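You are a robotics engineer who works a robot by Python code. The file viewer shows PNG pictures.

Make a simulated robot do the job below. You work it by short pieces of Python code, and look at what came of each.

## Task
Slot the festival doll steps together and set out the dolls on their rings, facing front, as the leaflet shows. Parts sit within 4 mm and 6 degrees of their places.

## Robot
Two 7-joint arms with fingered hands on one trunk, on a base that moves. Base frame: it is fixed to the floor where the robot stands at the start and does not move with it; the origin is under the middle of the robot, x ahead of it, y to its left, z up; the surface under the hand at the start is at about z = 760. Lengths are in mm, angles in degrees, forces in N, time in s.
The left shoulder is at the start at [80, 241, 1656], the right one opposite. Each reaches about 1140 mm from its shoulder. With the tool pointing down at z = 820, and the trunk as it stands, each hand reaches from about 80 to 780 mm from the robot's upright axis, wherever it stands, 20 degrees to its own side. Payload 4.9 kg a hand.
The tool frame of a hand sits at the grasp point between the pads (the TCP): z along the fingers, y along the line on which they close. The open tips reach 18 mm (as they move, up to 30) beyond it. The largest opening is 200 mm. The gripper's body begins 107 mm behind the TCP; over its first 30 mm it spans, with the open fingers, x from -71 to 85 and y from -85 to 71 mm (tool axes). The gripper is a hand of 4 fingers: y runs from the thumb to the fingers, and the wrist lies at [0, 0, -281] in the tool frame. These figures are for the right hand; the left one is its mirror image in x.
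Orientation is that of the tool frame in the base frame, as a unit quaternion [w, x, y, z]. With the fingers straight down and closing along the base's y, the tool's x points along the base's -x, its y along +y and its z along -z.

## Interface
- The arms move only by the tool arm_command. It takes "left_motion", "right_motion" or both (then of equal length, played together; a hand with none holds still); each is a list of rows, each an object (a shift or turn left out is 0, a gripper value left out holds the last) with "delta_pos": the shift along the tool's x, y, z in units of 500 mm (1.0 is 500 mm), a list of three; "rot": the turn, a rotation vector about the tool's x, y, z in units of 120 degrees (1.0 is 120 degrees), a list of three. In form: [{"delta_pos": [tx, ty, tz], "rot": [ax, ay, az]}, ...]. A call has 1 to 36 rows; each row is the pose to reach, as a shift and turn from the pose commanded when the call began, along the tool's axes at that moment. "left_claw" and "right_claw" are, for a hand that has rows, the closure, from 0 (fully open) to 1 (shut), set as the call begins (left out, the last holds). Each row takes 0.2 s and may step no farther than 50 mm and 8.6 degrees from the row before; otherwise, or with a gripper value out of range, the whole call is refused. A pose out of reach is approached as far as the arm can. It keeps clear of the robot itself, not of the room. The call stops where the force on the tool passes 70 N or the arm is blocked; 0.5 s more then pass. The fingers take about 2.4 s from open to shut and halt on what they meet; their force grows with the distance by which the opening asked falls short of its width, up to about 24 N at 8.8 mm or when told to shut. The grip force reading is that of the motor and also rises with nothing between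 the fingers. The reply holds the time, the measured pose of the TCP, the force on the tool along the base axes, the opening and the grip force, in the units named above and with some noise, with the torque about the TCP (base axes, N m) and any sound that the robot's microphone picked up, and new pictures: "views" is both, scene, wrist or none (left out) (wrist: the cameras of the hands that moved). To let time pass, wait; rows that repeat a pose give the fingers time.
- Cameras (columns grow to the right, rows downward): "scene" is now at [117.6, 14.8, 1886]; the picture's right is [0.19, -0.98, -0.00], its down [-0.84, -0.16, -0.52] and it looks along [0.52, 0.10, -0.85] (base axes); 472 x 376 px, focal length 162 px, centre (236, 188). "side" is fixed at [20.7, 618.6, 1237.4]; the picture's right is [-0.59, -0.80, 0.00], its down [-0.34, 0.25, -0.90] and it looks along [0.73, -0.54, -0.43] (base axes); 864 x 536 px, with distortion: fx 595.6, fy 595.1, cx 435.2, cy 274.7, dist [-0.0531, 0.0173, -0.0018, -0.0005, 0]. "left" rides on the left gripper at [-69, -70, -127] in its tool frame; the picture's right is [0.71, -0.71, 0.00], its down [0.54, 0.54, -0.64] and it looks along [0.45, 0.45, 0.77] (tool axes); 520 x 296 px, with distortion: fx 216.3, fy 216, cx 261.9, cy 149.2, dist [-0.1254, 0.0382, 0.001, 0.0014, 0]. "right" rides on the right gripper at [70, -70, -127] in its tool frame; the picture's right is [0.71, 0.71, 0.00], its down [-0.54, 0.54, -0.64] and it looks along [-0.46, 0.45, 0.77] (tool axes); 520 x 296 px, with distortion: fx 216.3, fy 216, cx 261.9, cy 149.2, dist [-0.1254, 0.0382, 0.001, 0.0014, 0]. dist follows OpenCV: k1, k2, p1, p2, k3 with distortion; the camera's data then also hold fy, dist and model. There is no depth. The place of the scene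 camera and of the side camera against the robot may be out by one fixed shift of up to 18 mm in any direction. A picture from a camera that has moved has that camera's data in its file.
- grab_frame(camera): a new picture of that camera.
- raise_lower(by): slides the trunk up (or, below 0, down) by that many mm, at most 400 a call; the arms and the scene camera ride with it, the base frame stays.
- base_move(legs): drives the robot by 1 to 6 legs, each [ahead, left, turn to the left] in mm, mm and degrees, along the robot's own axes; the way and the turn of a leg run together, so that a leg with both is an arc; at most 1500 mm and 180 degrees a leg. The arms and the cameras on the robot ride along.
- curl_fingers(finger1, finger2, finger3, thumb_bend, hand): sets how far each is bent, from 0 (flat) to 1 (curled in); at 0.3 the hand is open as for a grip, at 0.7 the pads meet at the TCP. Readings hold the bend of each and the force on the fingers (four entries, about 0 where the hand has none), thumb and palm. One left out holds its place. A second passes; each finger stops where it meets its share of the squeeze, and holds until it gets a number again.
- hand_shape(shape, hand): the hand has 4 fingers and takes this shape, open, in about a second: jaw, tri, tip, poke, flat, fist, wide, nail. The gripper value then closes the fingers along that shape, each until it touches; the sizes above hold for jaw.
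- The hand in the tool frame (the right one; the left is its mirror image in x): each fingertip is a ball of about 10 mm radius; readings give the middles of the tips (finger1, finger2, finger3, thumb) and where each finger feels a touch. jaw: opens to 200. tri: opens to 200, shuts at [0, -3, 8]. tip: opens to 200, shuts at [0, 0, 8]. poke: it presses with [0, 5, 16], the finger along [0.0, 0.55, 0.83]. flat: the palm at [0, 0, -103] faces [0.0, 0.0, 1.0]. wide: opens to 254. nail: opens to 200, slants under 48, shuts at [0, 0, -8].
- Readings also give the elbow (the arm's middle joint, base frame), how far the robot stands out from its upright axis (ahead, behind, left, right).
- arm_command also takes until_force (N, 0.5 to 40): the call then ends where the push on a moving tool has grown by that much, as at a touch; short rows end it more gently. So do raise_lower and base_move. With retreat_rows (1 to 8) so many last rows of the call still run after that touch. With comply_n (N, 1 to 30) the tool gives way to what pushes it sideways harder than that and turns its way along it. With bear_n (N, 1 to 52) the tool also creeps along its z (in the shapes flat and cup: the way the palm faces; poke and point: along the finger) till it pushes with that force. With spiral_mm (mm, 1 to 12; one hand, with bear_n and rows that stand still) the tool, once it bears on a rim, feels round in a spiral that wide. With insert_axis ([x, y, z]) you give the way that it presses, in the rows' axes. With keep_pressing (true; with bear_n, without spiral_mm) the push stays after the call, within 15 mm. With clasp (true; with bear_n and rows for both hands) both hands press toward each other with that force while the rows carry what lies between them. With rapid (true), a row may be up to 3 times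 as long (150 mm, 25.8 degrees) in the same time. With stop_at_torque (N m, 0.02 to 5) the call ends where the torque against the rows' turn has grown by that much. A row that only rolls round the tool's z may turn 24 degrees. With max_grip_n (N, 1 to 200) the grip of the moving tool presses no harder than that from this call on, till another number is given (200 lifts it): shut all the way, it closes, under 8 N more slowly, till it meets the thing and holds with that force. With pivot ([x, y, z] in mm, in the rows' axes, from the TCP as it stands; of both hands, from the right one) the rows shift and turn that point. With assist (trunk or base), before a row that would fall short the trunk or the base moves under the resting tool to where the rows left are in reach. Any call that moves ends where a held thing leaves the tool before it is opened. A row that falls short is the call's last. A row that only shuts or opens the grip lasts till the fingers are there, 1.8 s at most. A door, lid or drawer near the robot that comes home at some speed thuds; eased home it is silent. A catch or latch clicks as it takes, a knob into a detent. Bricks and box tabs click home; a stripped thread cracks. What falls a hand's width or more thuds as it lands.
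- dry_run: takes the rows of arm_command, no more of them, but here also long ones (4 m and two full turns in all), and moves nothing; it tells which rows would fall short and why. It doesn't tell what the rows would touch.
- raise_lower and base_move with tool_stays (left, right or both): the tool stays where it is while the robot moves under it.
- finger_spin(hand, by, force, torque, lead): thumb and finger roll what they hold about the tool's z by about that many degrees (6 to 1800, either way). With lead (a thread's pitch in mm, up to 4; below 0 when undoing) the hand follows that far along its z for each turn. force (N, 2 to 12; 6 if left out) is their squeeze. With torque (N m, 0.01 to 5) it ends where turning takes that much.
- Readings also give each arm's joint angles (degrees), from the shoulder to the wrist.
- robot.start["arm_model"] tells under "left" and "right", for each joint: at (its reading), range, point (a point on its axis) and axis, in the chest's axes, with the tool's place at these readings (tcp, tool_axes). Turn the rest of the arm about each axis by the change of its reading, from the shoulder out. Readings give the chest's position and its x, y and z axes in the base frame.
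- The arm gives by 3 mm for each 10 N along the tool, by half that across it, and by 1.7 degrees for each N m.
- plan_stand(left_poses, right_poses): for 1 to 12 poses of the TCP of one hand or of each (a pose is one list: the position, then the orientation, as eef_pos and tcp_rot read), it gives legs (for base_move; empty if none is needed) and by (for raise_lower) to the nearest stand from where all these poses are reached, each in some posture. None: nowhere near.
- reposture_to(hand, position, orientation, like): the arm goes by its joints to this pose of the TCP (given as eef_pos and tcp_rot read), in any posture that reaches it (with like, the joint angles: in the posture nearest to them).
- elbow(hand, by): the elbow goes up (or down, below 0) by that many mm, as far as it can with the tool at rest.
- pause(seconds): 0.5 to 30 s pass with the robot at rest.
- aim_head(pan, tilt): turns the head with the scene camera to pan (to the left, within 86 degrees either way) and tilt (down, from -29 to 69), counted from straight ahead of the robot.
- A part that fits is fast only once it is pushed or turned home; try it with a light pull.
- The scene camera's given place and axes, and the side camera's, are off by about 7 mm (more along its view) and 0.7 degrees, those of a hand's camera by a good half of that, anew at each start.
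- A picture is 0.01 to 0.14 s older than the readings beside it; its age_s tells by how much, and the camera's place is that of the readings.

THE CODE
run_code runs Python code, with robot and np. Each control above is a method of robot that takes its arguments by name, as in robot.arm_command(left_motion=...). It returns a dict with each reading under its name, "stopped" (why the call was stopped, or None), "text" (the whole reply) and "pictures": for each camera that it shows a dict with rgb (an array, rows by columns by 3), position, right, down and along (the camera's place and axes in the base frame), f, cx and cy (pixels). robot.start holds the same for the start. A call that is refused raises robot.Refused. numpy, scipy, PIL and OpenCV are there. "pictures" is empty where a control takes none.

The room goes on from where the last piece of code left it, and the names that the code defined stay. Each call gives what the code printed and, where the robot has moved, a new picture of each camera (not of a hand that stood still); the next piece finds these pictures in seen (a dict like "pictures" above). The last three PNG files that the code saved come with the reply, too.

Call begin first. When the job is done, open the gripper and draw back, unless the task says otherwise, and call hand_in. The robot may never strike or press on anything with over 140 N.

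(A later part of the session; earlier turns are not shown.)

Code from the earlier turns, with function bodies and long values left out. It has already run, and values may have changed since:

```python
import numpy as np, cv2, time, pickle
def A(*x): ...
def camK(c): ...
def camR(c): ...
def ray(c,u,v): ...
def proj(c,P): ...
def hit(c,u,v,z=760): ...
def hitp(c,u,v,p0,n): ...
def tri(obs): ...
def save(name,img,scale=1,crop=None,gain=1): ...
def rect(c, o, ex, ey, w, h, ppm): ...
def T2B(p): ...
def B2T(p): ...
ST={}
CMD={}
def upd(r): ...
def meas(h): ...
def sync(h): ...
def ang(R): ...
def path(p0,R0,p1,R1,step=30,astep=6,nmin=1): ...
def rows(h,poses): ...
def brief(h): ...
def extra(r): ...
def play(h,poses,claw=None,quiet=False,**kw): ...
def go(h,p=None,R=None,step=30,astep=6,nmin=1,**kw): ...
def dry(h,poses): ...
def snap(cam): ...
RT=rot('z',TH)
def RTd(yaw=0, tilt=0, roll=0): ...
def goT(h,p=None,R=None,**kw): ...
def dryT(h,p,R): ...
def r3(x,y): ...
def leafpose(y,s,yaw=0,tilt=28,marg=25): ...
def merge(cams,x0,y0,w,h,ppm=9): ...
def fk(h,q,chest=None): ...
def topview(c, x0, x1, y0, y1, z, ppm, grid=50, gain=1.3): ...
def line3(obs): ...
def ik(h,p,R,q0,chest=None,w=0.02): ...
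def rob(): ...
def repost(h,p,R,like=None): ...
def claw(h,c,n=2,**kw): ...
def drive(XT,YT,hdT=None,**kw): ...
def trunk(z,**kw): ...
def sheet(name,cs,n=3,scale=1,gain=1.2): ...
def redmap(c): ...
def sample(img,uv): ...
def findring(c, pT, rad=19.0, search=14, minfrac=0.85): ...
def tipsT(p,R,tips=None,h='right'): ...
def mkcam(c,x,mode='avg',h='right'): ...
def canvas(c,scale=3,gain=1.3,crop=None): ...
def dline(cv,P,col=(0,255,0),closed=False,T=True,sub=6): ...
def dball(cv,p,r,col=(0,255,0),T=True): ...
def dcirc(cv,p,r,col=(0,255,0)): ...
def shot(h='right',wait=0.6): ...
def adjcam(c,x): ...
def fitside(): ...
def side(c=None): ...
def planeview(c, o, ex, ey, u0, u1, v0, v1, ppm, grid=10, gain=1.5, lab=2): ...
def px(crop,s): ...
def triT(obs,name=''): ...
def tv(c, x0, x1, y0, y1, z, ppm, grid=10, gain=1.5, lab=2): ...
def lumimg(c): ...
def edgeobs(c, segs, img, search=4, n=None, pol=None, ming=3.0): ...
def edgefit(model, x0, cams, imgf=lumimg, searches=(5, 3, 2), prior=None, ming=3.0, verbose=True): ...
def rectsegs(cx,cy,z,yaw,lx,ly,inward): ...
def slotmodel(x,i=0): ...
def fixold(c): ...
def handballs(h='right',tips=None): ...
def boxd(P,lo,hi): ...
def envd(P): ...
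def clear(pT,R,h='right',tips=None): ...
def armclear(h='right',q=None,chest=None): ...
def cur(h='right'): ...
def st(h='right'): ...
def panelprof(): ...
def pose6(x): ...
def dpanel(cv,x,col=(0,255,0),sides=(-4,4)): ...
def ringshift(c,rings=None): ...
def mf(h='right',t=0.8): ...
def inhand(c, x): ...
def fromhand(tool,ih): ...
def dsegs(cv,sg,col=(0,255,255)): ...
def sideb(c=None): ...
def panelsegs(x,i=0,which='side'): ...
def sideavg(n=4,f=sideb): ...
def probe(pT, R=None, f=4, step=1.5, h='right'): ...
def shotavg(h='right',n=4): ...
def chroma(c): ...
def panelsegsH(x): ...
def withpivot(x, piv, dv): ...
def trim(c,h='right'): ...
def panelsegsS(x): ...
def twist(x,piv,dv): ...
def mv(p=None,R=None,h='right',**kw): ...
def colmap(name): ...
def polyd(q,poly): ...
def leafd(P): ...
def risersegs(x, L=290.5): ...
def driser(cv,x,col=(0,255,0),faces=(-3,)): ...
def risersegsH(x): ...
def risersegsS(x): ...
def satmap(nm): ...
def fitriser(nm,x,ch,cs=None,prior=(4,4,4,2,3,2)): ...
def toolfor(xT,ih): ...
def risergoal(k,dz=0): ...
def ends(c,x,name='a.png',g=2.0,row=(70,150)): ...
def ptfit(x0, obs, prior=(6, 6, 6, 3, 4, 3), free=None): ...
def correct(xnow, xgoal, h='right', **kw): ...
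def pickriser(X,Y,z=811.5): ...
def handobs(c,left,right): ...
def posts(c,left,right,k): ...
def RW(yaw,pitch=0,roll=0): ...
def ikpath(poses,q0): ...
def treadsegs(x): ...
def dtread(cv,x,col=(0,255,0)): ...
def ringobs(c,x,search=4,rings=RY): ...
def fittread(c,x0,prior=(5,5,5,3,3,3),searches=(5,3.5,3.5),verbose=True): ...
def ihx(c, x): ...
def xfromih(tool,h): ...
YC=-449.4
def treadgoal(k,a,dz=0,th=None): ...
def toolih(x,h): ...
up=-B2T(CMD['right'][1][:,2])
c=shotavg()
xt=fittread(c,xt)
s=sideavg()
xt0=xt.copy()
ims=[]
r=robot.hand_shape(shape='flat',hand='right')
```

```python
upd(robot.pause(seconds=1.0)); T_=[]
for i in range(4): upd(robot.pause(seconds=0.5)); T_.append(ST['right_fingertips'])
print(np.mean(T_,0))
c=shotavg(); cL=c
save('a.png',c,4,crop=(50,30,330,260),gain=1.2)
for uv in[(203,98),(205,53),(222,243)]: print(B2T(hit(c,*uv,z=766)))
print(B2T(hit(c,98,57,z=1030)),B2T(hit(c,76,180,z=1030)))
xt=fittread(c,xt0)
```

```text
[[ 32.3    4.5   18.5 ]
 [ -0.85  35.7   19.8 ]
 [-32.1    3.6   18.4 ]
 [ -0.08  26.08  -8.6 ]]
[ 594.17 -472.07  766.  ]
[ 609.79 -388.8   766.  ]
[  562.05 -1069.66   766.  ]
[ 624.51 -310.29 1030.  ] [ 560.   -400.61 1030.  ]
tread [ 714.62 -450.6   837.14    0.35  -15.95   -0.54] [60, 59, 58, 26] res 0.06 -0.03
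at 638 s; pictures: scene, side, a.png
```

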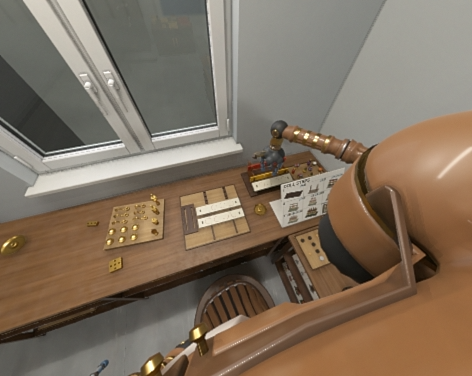

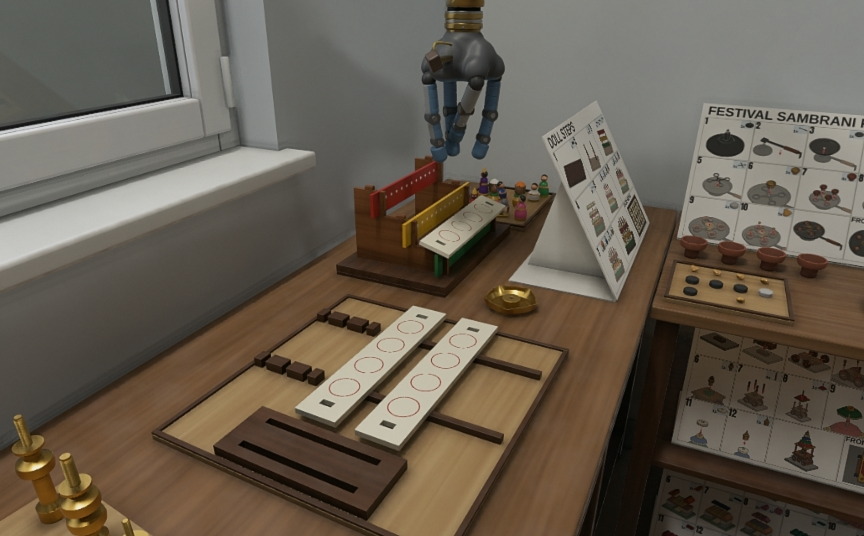

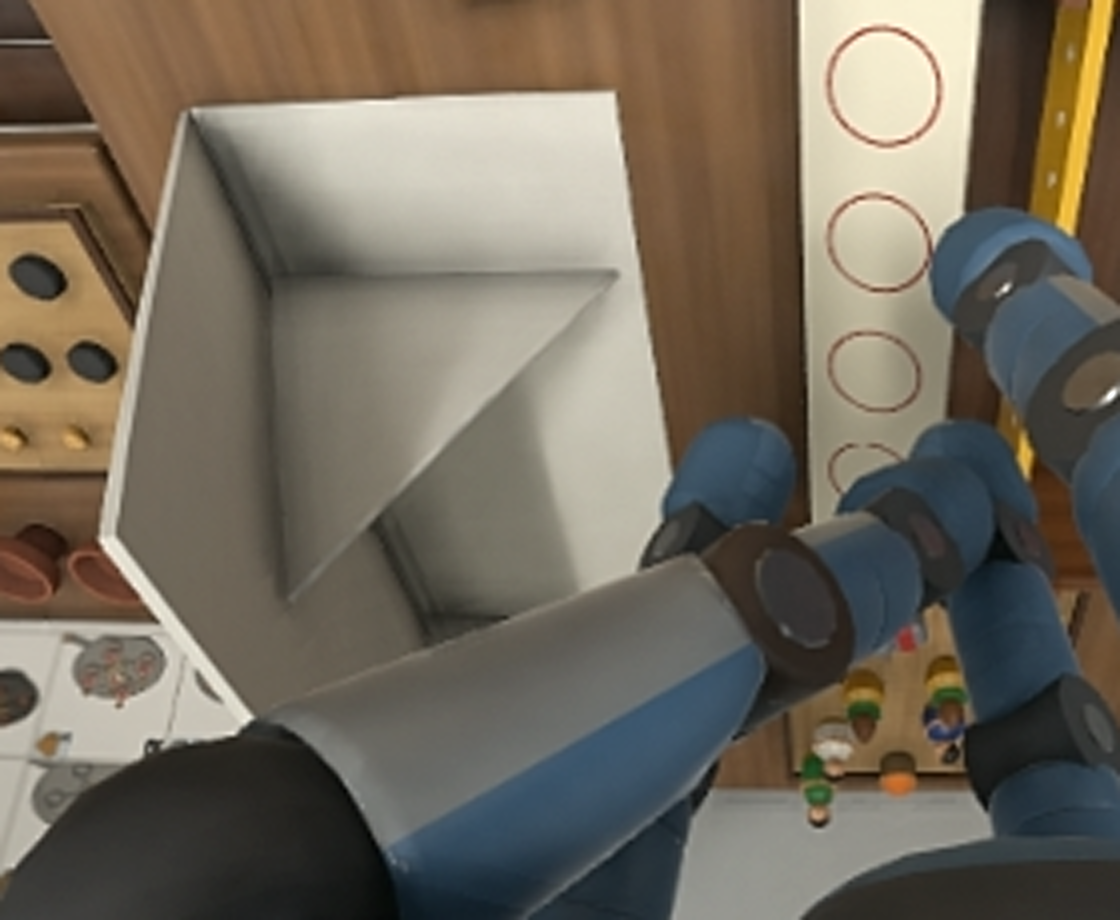

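```python
f=px((50,30,330,260),4)
ap=B2T(hitp(c,*f(290,602),T2B((0,-472,0)),T2B((0,1,0)))); print('apex',ap)
print('top corner',B2T(hitp(c,*f(117,540),T2B((0,-390,0)),T2B((0,1,0)))),B2T(hit(c,*f(117,540),z=1030)),'foot',B2T(hit(c,*f(195,110),z=766)))
def prism(P,poly,y0,y1):
    poly=A(poly); q=P[:,[0,2]]; dm=np.full(len(P),1e9); ins=np.ones(len(P),bool); n=len(poly)
    for i in range(n):
        a,b=poly[i],poly[(i+1)%n]; t=np.clip((q-a)@(b-a)/((b-a)@(b-a)),0,1)
        dm=np.minimum(dm,np.linalg.norm(q-a-t[:,None]*(b-a),axis=1)); ins&=((b-a)[0]*(q-a)[:,1]-(b-a)[1]*(q-a)[:,0])>0
    dm[ins]=0; dy=np.maximum(np.maximum(y0-P[:,1],P[:,1]-y1),0); return np.hypot(dm,dy)
def leafd(P):
    return np.minimum.reduce([prism(P,[[405,764],[420,764],[572,1032],[558,1032]],-814,-383),prism(P,[[405,764],[600,764],[ap[0]+5,ap[2]+5]],-735,-466),prism(P,[[405,760],[612,760],[612,769],[405,769]],-814,-383)])
FT=np.mean(T_,0)
flatballs=None
def flatclear(pT,R):
    B=[(t,12) for t in FT]+[(A(59.5*np.cos(a),59.5*np.sin(a),-107),14) for a in np.arange(4)*np.pi/2]+[(A(52*np.cos(a),52*np.sin(a),-48),14) for a in np.arange(4)*np.pi/2]+[(A(48*np.cos(a),48*np.sin(a),-128),28) for a in np.arange(4)*np.pi/2]+[(A(0,0,-140),40),(A(0,0,-190),33),(A(0,0,-225),33),(A(0,0,-281),46),(A(70,-70,-135),18),(A(76,-76,-148),20)]
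    P=A(pT)+A([b[0] for b in B])@(RT.T@R).T; return (leafd(P)-A([b[1] for b in B])).min()
yw=-135+np.degrees(np.arctan2(*((FT[0]-FT[1])@(RT.T@RTd(-135)).T)[:2]))
Rp=RTd(yw); off=FT@(RT.T@Rp).T; print(yw,off)
e0=pose6(xt0)[0]+pose6(xt0)[1]@A(-29,0,0); print('front top corner',e0)
pp=A(e0[0]-16-off[:2,0].mean(),YC-off[:2,1].mean(),e0[2]-4-off[:2,2].mean()); print(pp,[round(flatclear(pp+A(dx,0,dz),Rp)) for dx,dz in((0,0),(0,30),(0,60),(20,60),(30,90))])
```

```text
apex [ 536.78 -472.    969.04]
top corner [ 564.6  -390.   1023.75] [ 572.71 -383.53 1030.  ] foot [ 420.11 -389.41  766.  ]
-133.26429541107163 [[ 25.41  20.44 -18.5 ]
 [ 25.41 -25.09 -19.8 ]
 [-19.38 -25.84 -18.4 ]
 [ 18.94 -17.93   8.6 ]]
front top corner [ 685.43 -450.01  830.67]
[ 644.01 -447.08  845.82] [29, 18, 9, 29, 46]
at 638 s; pictures: none, as the robot has not moved
```

```python
def mvf(p,R=None,**kw):
    R=CMD['right'][1] if R is None else R
    d=min(flatclear(B2T(a),b) for a,b in path(*CMD['right'],T2B(p),R,8,4)); assert d>10,d
    return mv(p,R,check=False,**kw)
pp=pp+A(0,0,1)
mvf(pp+A(40,0,110),Rp,step=20); mvf(pp+A(22,0,60),step=12); mvf(pp+A(2,0,25),step=8); 
r=probe(pp,f=3,step=2)
c=shotavg(); xt=fittread(c,xt0); im1=c['rgb']
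r=probe(pp+A(12,0,1),f=3,step=1); print(mf())
c=shotavg(); xt=fittread(c,xt+A(3,0,0,0,0,0)); st()
save('a.png',np.vstack([im1,c['rgb']]),2,gain=1.3)
s=sideavg(); save('c.png',s,7,crop=(380,170,540,290),gain=1.5)
```

```text
probe free [ 644.61 -445.92  846.9 ] F [-0.19 -0.58  0.2 ] tq [0.01 0.03 0.02] []
tread [ 714.5  -448.41  838.78    0.31  -16.28   -0.19] [39, 47, 11, 13] res 0.04 0.02
probe free [ 656.87 -447.57  848.4 ] F [-0.81 -0.02 -0.1 ] tq [-0.01 -0.03 -0.03] []
[-0.15 -0.13  0.38]
tread [ 721.71 -449.73  839.25    0.23  -13.2    -0.32] [39, 43, 17, 17] res 0.05 0.03
right t=650.4 T=[ 656.91 -447.48  848.2 ] F_T=[-0.84  0.56 -0.1 ] w=0.2 gf=0.1 J=[88.9, 61.8, -111.1, 88.3, 60.4, -70.4, 65.4] elbT=[ 284.09 -558.21 1285.6 ] stop=None
   cmd [ 656.01 -447.08  847.82] tips [[32.3, 4.5, 18.5], [-1.1, 34.9, 19.0], [-31.7, 2.7, 18.3], [0.1, 27.6, -9.0]] ff [0.0, 0.0, 0.0, 0.0, 0.0, 0.0] tq [ 0.   -0.01 -0.03] {'right_touch': [[40.3, 12.6, 17.1], None, None, None]}
at 650 s; pictures: scene, right, side, a.png, c.png
```

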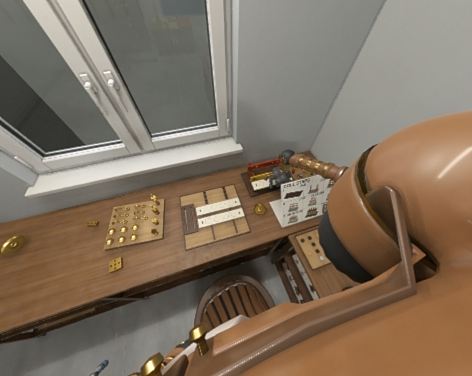

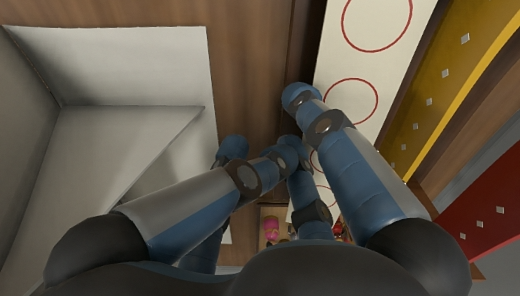

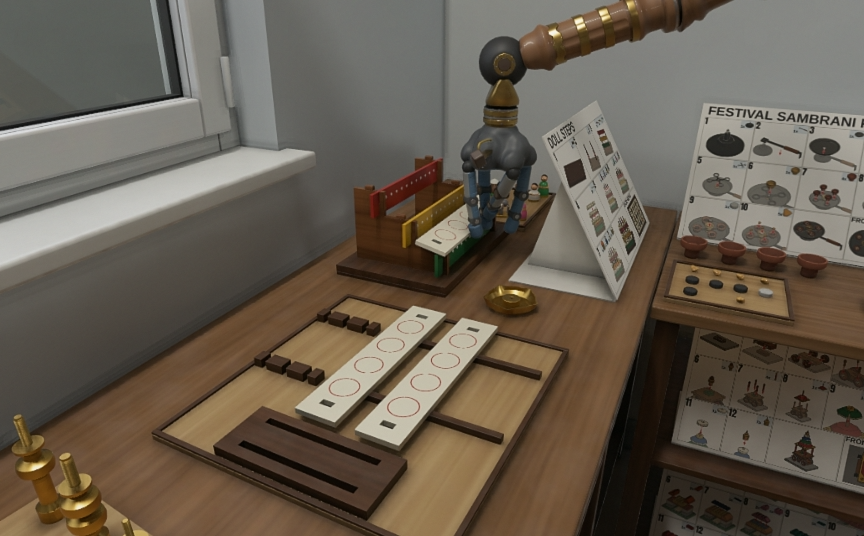

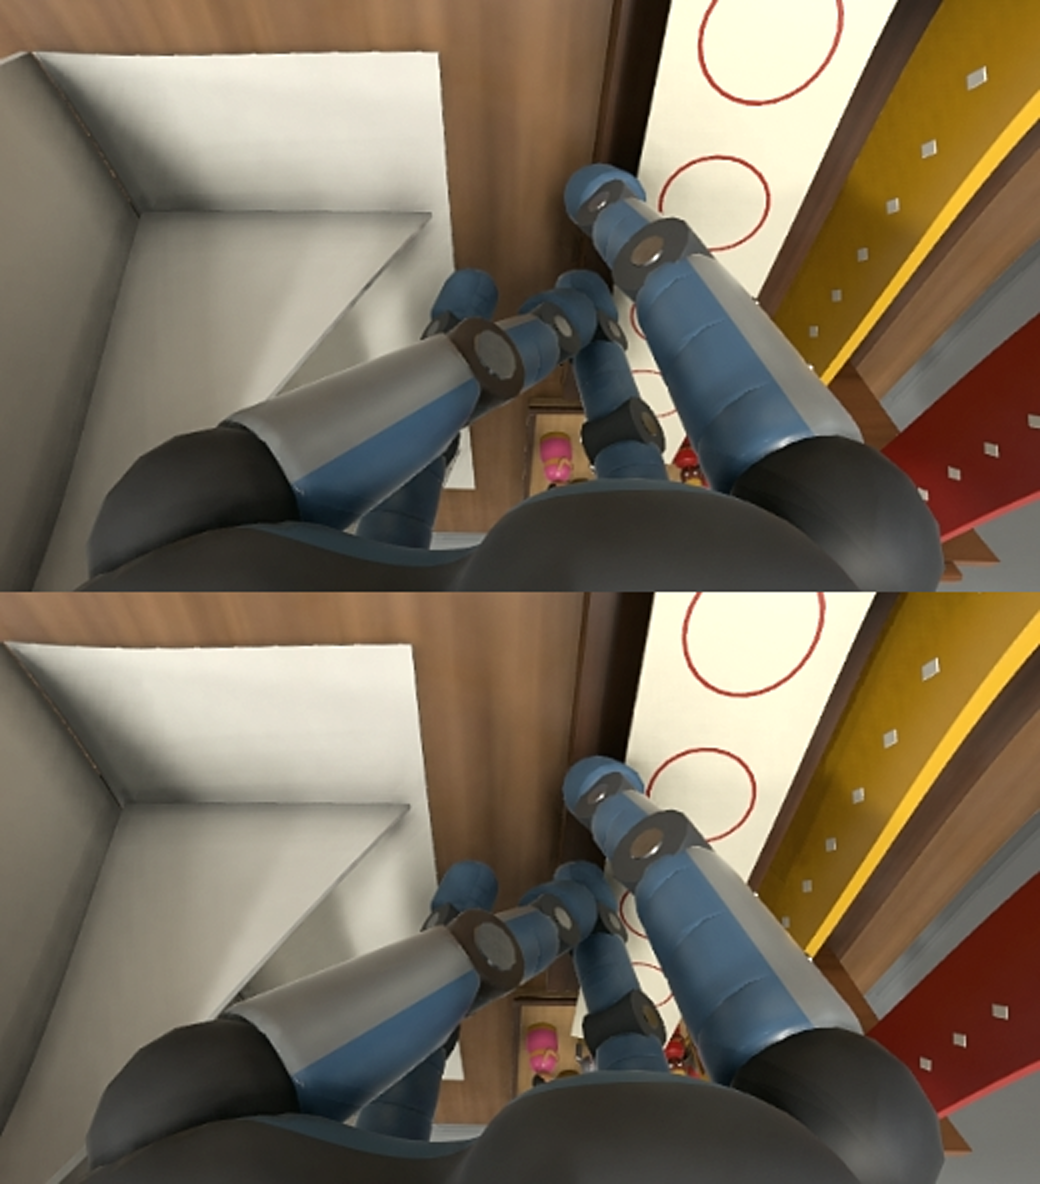

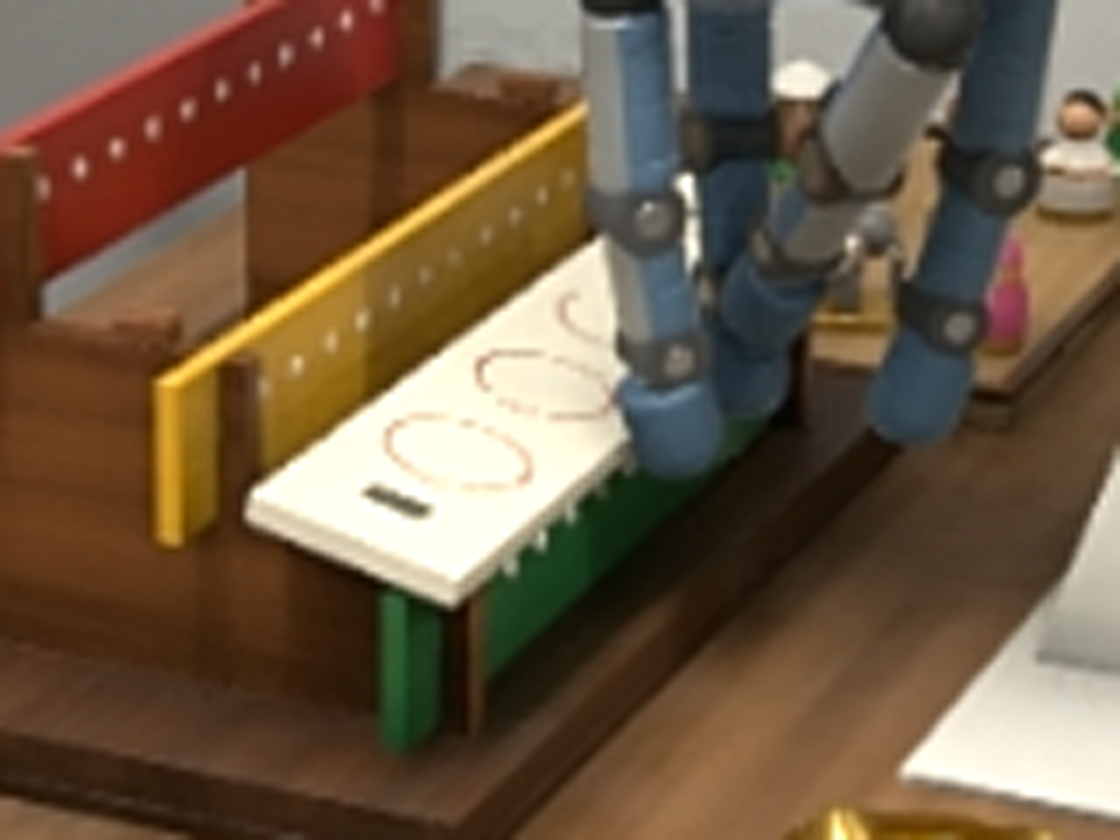

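```python
r=probe(cur()+A(6.5,0,1.2),f=3,step=0.5); print(mf())
c=shotavg(); xa=fittread(c,xt+A(5,0,-1,0,2,0)); xb=fittread(c,A(728.5,-449.5,833.5,0.2,0,0)); st()
save('a.png',c,2,gain=1.3)
s=sideavg(); save('c.png',s,7,crop=(380,170,540,290),gain=1.5)
```

```text
probe free [ 662.51 -447.4   849.4 ] F [-0.63 -0.12 -0.3 ] tq [-0.02  0.01 -0.02] []
[0.23 0.11 0.08]
tread [ 728.78 -449.38  833.98    0.1    -0.03   -0.32] [38, 45, 17, 14] res 0.05 -0.01
tread [ 728.78 -449.38  833.97    0.1    -0.03   -0.32] [38, 45, 17, 14] res 0.05 -0.01
right t=654.8 T=[ 662.46 -447.49  849.4 ] F_T=[-0.09 -0.18 -1.1 ] w=0.2 gf=0.0 J=[88.2, 61.8, -110.5, 87.6, 60.7, -70.6, 65.1] elbT=[ 287.87 -553.65 1283.2 ] stop=None
   cmd [ 662.51 -447.08  849.02] tips [[32.3, 4.5, 18.5], [-1.1, 34.9, 19.0], [-31.7, 2.7, 18.3], [0.4, 26.9, -9.8]] ff [0.0, 0.0, 0.1, 0.0, 0.1, 0.0] tq [-0.    0.01  0.01] {'right_touch': [[40.3, 12.6, 17.1], None, None, None]}
at 655 s; pictures: scene, right, side, a.png, c.png
```

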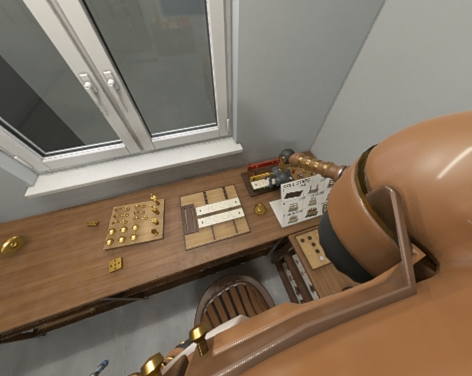

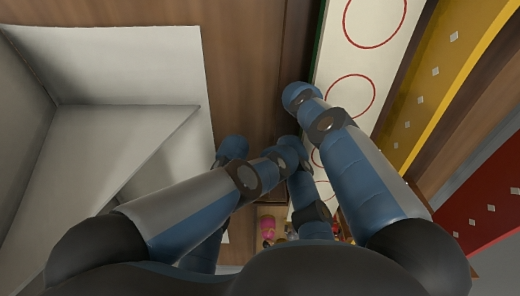

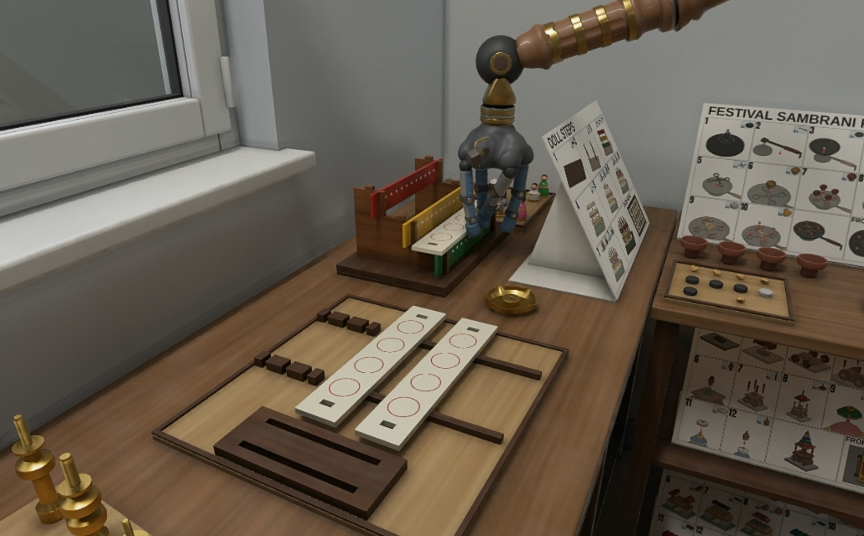

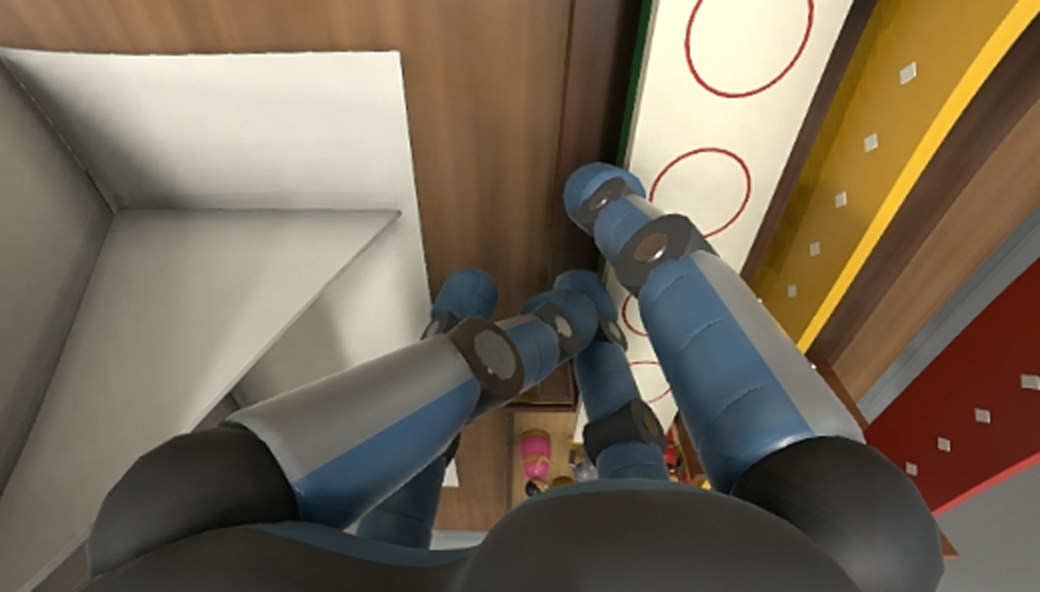

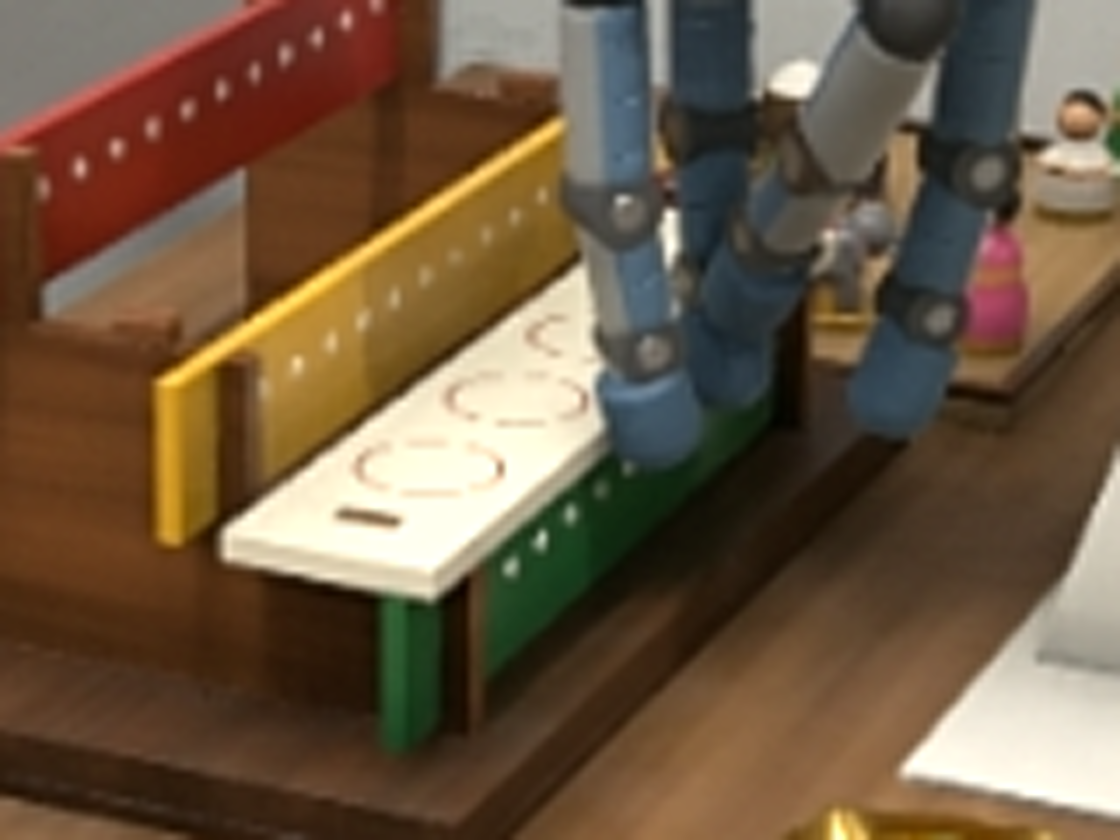

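```python
TR0=xa.copy()
mvf(cur()+A(-3,0,0)); mvf(cur()+A(0,0,25),step=8); mvf(A(690,-447,930),step=15); mvf(A(725,-400,980),RTd(-135),step=20)
r=robot.hand_shape(shape='jaw',hand='right'); upd(r); upd(robot.pause(seconds=2.0))
claw('right',0.515,8,quiet=True); print(ST['right_fingertips'])
c=shotavg(); xa=fittread(c,TR0); save('a.png',c,5,crop=(180,0,400,220),gain=1.3)
mv(A(600,7,950),RTd(-136.5),step=35)
mv(A(588,6.5,815))
c=shotavg(); xt=fittread(c,A(587,-40.3,787.5,-1.5,0,0)); print(ihx(c,xt))
cv=canvas(c,2.5,1.1); dtread(cv,xt); save('b.png',cv['im']); st()
```

```text
[[58.4, 0.2, 8.0], [0.0, 58.2, 8.9], [-57.4, 0.9, 7.7], [0.2, -57.8, 7.7]]
tread [ 728.95 -449.98  833.79    0.23    0.23   -0.45] [60, 60, 60, 53] res 0.06 -0.01
tread [587.68 -40.88 786.75  -1.53  -0.06  -0.36] [60, 60, 60, 45] res 0.05 -0.0
[ -0.05 -46.88 -28.28   0.03  -0.    -0.31]
right t=672.3 T=[588.47   6.37 815.2 ] F_T=[-0.89  0.25  0.6 ] w=97.2 gf=0.1 J=[52.1, 47.9, -112.0, 98.6, 44.2, -79.9, 117.9] elbT=[ 427.13 -364.6  1198.9 ] stop=None
   cmd [588.    6.5 815. ] tips [[58.4, 0.2, 8.0], [0.0, 58.2, 8.9], [-57.4, 0.9, 7.7], [0.2, -57.8, 7.7]] ff [0.1, 0.0, 0.1, 0.0, 0.1, 0.0] tq [ 0.   -0.04  0.02] {'right_touch': [[40.3, 12.6, 17.1], None, None, None]}
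at 672 s; pictures: scene, right, side, a.png, b.png
```

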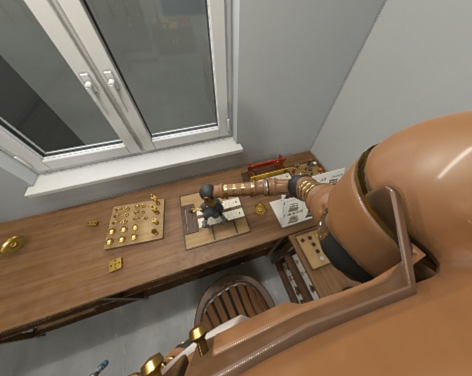

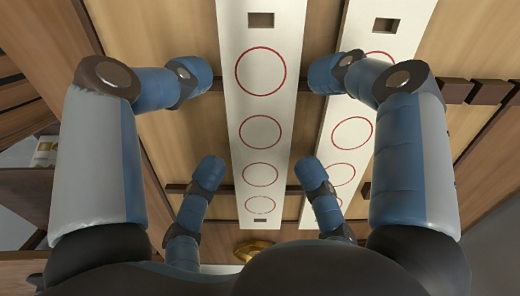

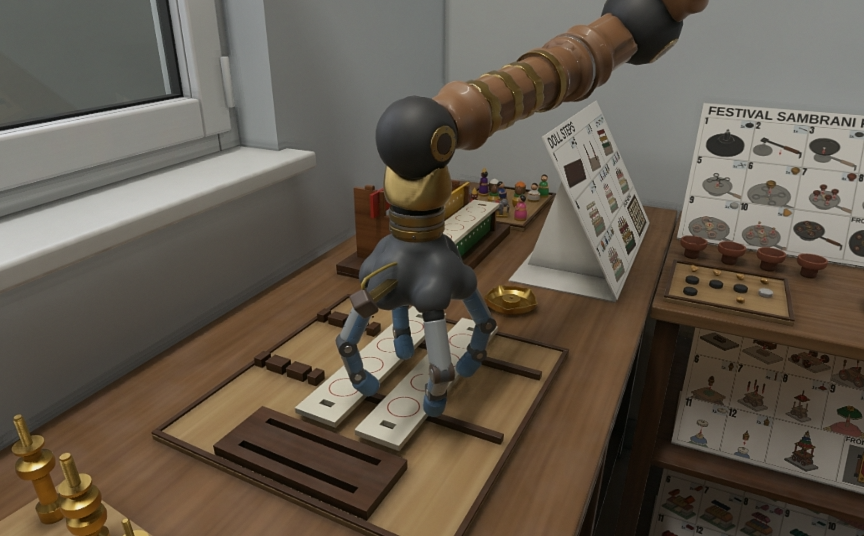

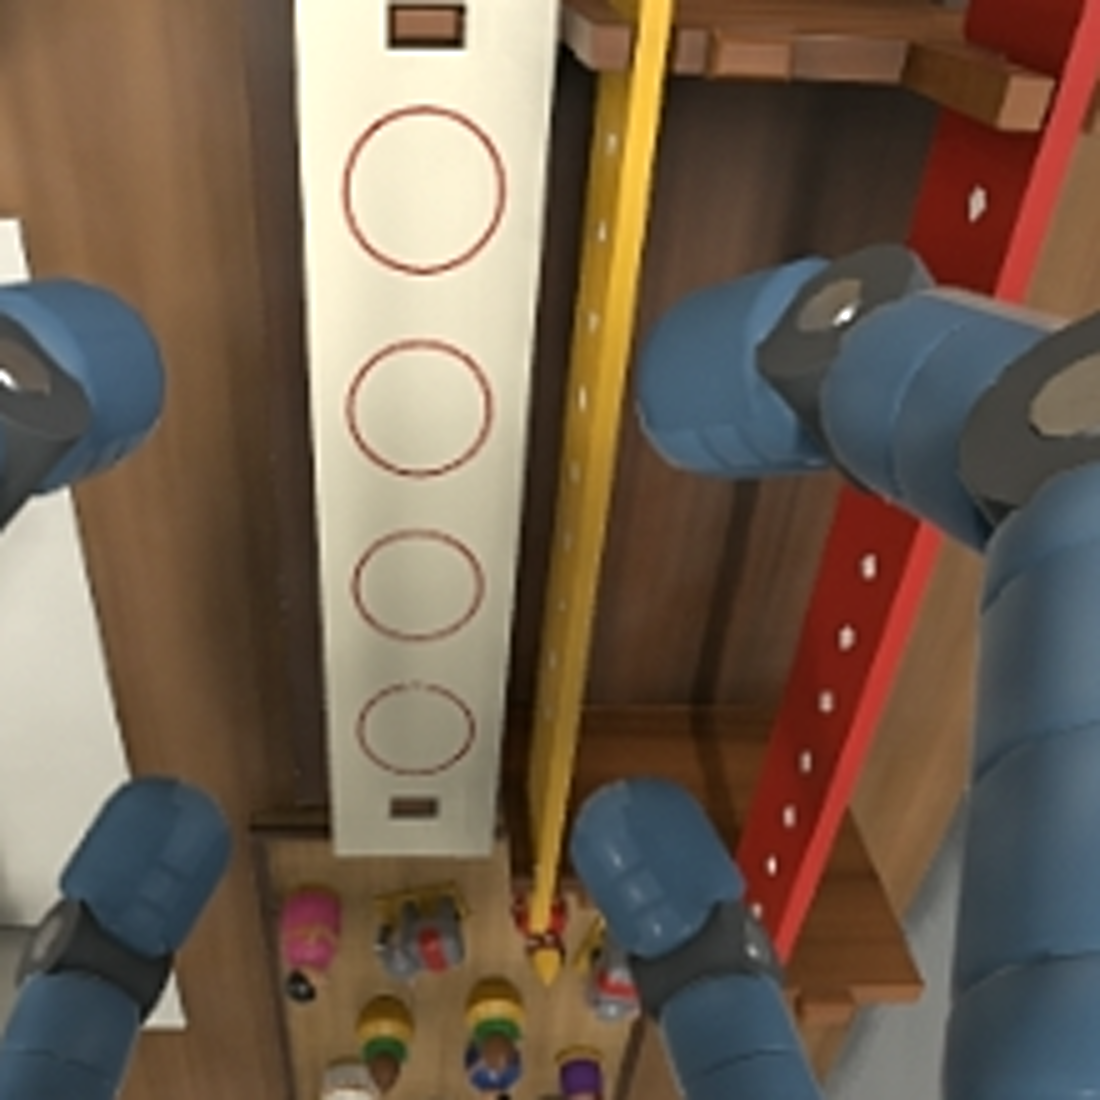

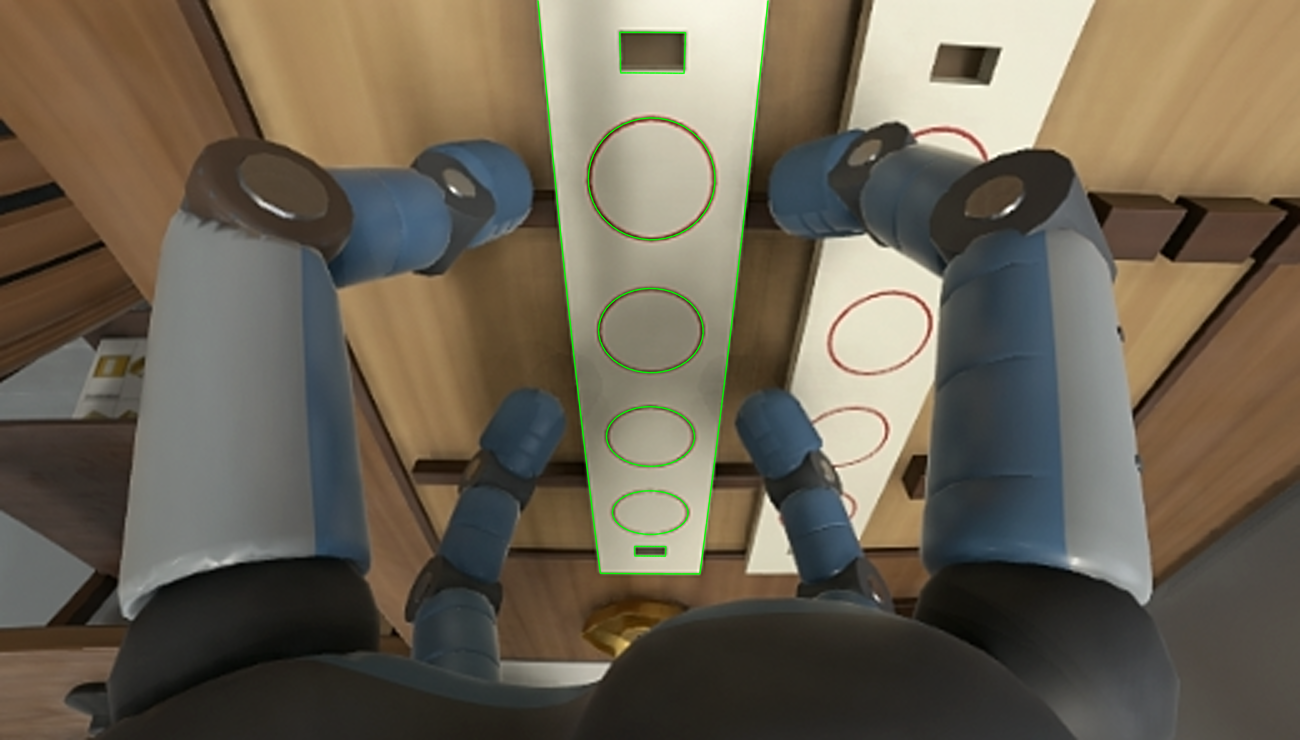

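```python
r=probe(A(588,5.8,791.7),f=2.5,step=1.5)
c=shotavg(); xt=fittread(c,xt); print(ihx(c,xt))
assert abs(ihx(c,xt)[2]+4.4)<1.5
claw('right',0.75,6,max_grip_n=8,quiet=True)
r=probe(cur()+A(0,0,20),f=5,step=2.5)
c=shotavg(); xt=fittread(c,xt+A(0,-1,20,0,0,0)); h1=ihx(c,xt); print(h1); st()
assert abs(h1[2]+4)<2
mv(cur()+A(0,0,60))
mv(A(720,0,975),step=25)
mv(A(750,-402,975),RTd(-134.3),step=25)
g=A(775.0,-449.3,884.0+25,0.35,-16.3,-0.3); p,R=toolih(g,h1)
mv(A(p[0]-4,p[1],950),R,step=12,astep=4)
mv(p,R,step=10)
g[2]-=20; p,R=toolih(g,h1); r=probe(p,R,f=3,step=1.5)
c=shotavg(); xt=fittread(c,xfromih(c['tool'],h1)); h1=ihx(c,xt); print(h1); st()
save('a.png',c,24,crop=(240,12,290,46),gain=3.5)
save('b.png',c,6,crop=(190,0,420,130),gain=1.8)
```

```text
probe free [588.75   4.98 791.4 ] F [0.55 0.39 0.1 ] tq [-0.03  0.01 -0.05] []
tread [587.03 -40.6  787.58  -1.51  -0.09  -0.27] [60, 60, 60, 47] res 0.06 0.01
[ -0.95 -45.71  -4.07   0.02   0.    -0.23]
probe free [588.02   4.24 811.3 ] F [ 0.93 -0.38 -0.5 ] tq [ 0.    0.01 -0.02] []
tread [587.29 -41.49 808.06  -1.85   0.05  -0.02] [60, 60, 58, 54] res 0.06 0.01
[ -0.48 -46.45  -3.18  -0.29   0.08  -0.12]
right t=680.8 T=[588.11   4.19 811.1 ] F_T=[ 0.26 -0.14 -1.2 ] w=84.2 gf=7.7 J=[52.3, 47.7, -112.1, 98.1, 44.1, -79.4, 117.5] elbT=[ 429.24 -364.25 1197.4 ] stop=None
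   cmd [588.    5.8 811.7] tips [[50.0, 1.1, 7.9], [1.5, 50.1, 7.5], [-50.8, -0.2, 7.2], [0.5, -51.4, 7.8]] ff [8.3, 8.1, 7.9, 0.0, 8.5, 0.0] tq [0.06 0.03 0.02] {'right_touch': [[44.9, -4.1, 8.2], [-3.8, 45.1, 7.0], [-46.6, 3.9, 7.1], [5.2, -46.2, 7.8]]}
probe free [ 775.5  -403.17  892.  ] F [ 0.35 -0.19 -0.2 ] tq [ 0.07 -0.   -0.04] []
tread [ 776.66 -450.05  890.21    0.34  -16.44   -0.41] [60, 60, 60, 51] res 0.05 0.02
[ -0.47 -46.54  -3.38  -0.32   0.11  -0.07]
right t=694.5 T=[ 775.49 -403.39  892.3 ] F_T=[-0.41 -0.35 -0.8 ] w=84.2 gf=8.3 J=[84.0, 58.6, -103.3, 89.0, 50.3, -63.2, 71.2] elbT=[ 314.4  -530.39 1269.5 ] stop=None
   cmd [ 774.09 -402.84  891.99] tips [[50.0, 1.1, 7.9], [1.5, 50.1, 7.5], [-50.8, -0.2, 7.2], [0.5, -51.4, 7.8]] ff [8.0, 7.8, 7.9, 0.1, 8.2, 0.0] tq [ 0.06 -0.01  0.01] {'right_touch': [[44.9, -4.4, 8.1], [-3.7, 44.7, 8.3], [-45.9, 4.1, 6.7], [5.1, -45.8, 7.1]]}
at 695 s; pictures: scene, right, side, a.png, b.png
```

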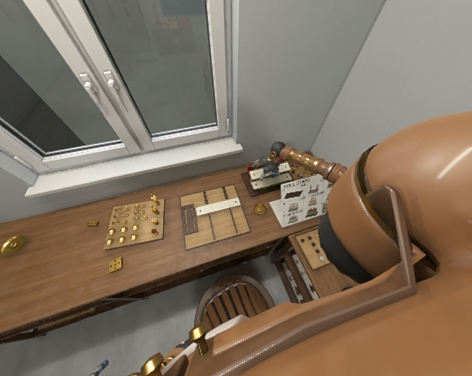

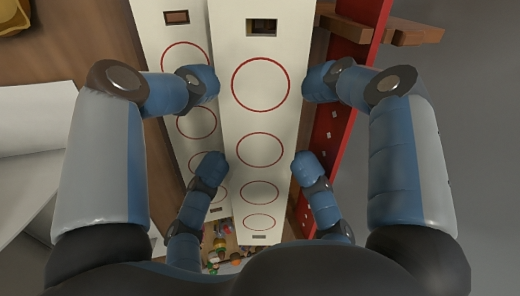

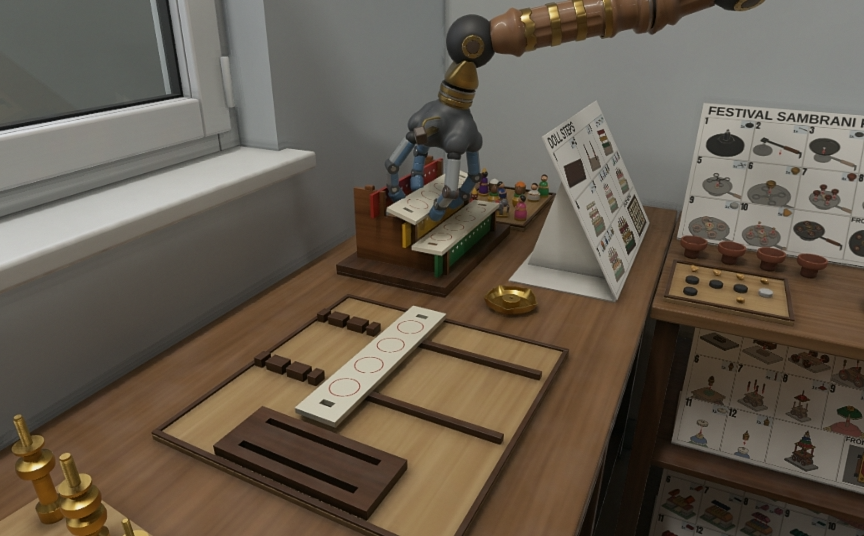

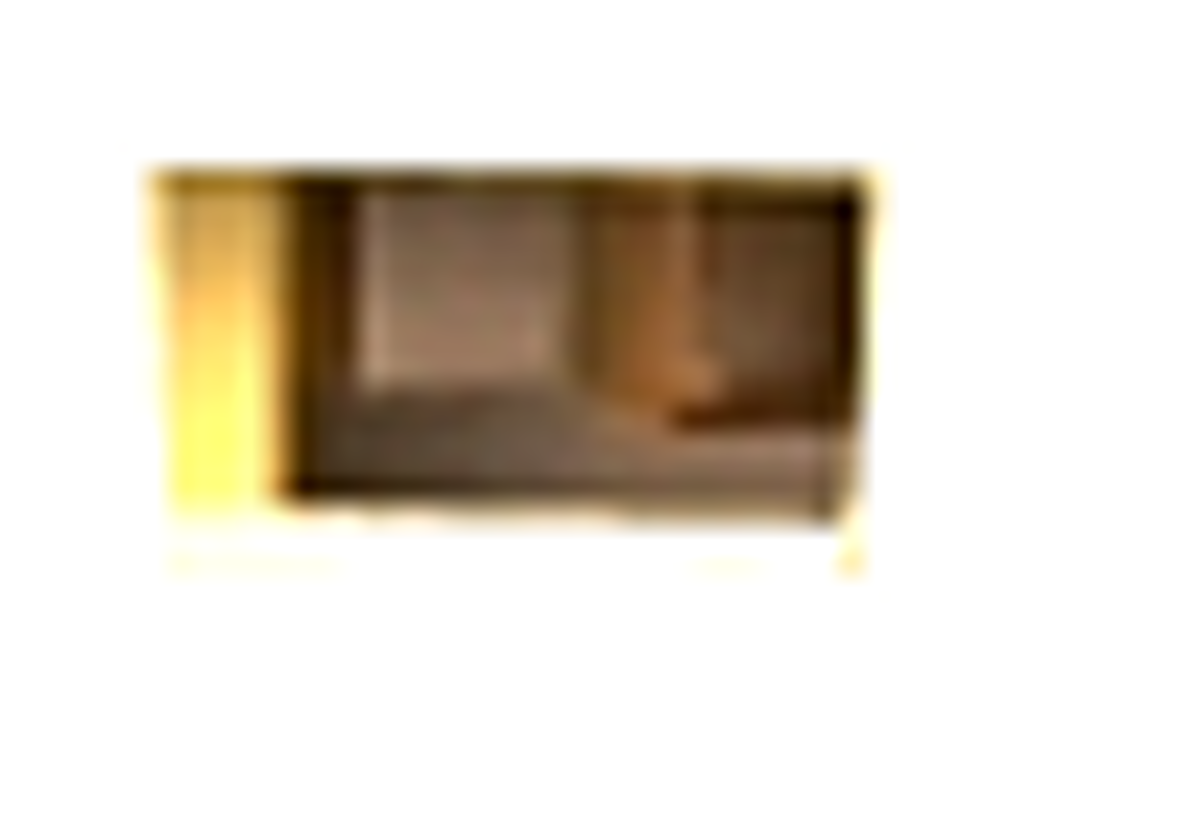

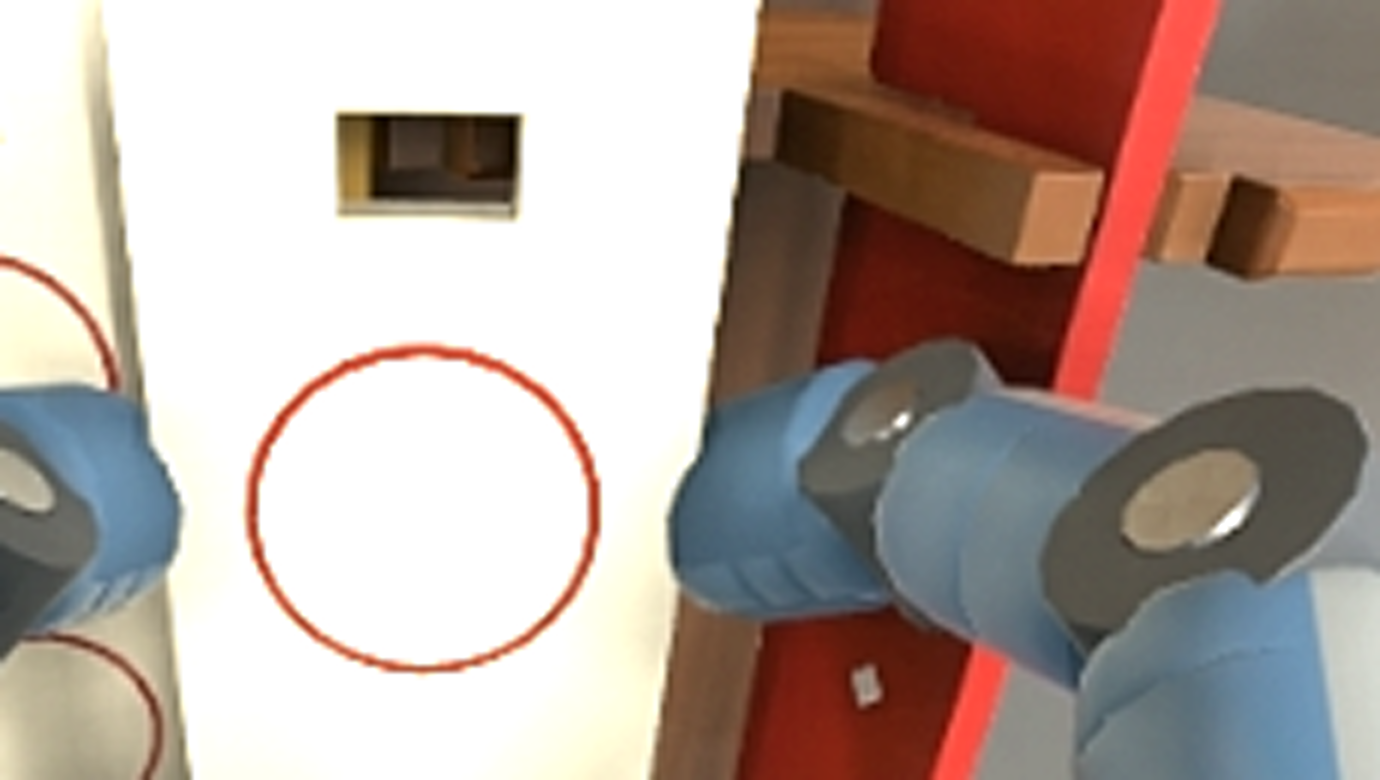

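```python
f=px((190,0,420,130),6)
print([B2T(hit(c,*f(*uv),z=916.1+1)) for uv in[(1033,171),(1012,265),(1103,171),(1086,265)]])
print([B2T(hit(c,*f(*uv),z=870.6+1)) for uv in[(784,90),(773,160)]])
xa=fittread(c,TR0,prior=(3,3,1,1,1,1))
print('hole',[pose6(xt)[0]+pose6(xt)[1]@A(0,s*120.35,-7) for s in(1,-1)])
mv(cur()+A(-1.7,0.9,0))
r=probe(cur()-A(0,0,9),f=3.0,step=0.5); print(mf())
c=shotavg(); xt=fittread(c,xfromih(c['tool'],h1)); h2=ihx(c,xt); print(h2); st()
xa=fittread(c,TR0,prior=(3,3,1,1,1,1))
save('a.png',c,24,crop=(240,12,290,46),gain=3.5)
save('b.png',c,6,crop=(190,0,420,130),gain=1.8)
```

```text
[array([ 821.8 , -324.79,  917.1 ]), array([ 822.2 , -332.69,  917.1 ]), array([ 829.3 , -324.73,  917.1 ]), array([ 830.5, -332.8,  917.1])]
[array([ 822.93, -325.71,  871.6 ]), array([ 822.91, -333.16,  871.6 ])]
tread [ 729.14 -450.73  834.48    0.09    0.08   -0.38] [32, 51, 23, 21] res 0.05 0.01
hole [array([ 778.16, -329.74,  882.67]), array([ 779.11, -570.43,  884.31])]
probe HIT [ 771.9  -402.27  886.6 ] F [-0.08  0.49 -0.6 ] tq [ 0.04  0.   -0.01] []
[-0.17 -0.13 -0.85]
tread [ 773.88 -448.75  883.76    0.32  -16.5    -0.33] [60, 60, 60, 50] res 0.06 0.02
[ -0.51 -46.52  -3.32  -0.33   0.04  -0.06]
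right t=700.1 T=[ 771.9  -402.27  886.6 ] F_T=[ 0.64  0.57 -0.9 ] w=84.3 gf=8.2 J=[84.2, 58.1, -103.5, 88.8, 49.8, -63.0, 71.1] elbT=[ 310.16 -531.76 1264.2 ] stop=None
   cmd [ 772.39 -401.94  886.6 ] tips [[50.0, 1.1, 7.9], [1.5, 50.1, 7.5], [-50.8, -0.2, 7.2], [0.5, -51.4, 7.8]] ff [8.3, 8.1, 8.1, 0.0, 8.4, 0.0] tq [0.06 0.03 0.03] {'right_touch': [[44.5, -4.2, 8.3], [-4.0, 43.6, 6.8], [-45.8, 3.2, 7.4], [5.2, -45.7, 6.4]]}
tread [ 728.43 -449.94  833.51    0.07    0.04   -0.3 ] [30, 57, 17, 27] res 0.06 0.0
at 700 s; pictures: scene, right, side, a.png, b.png
```

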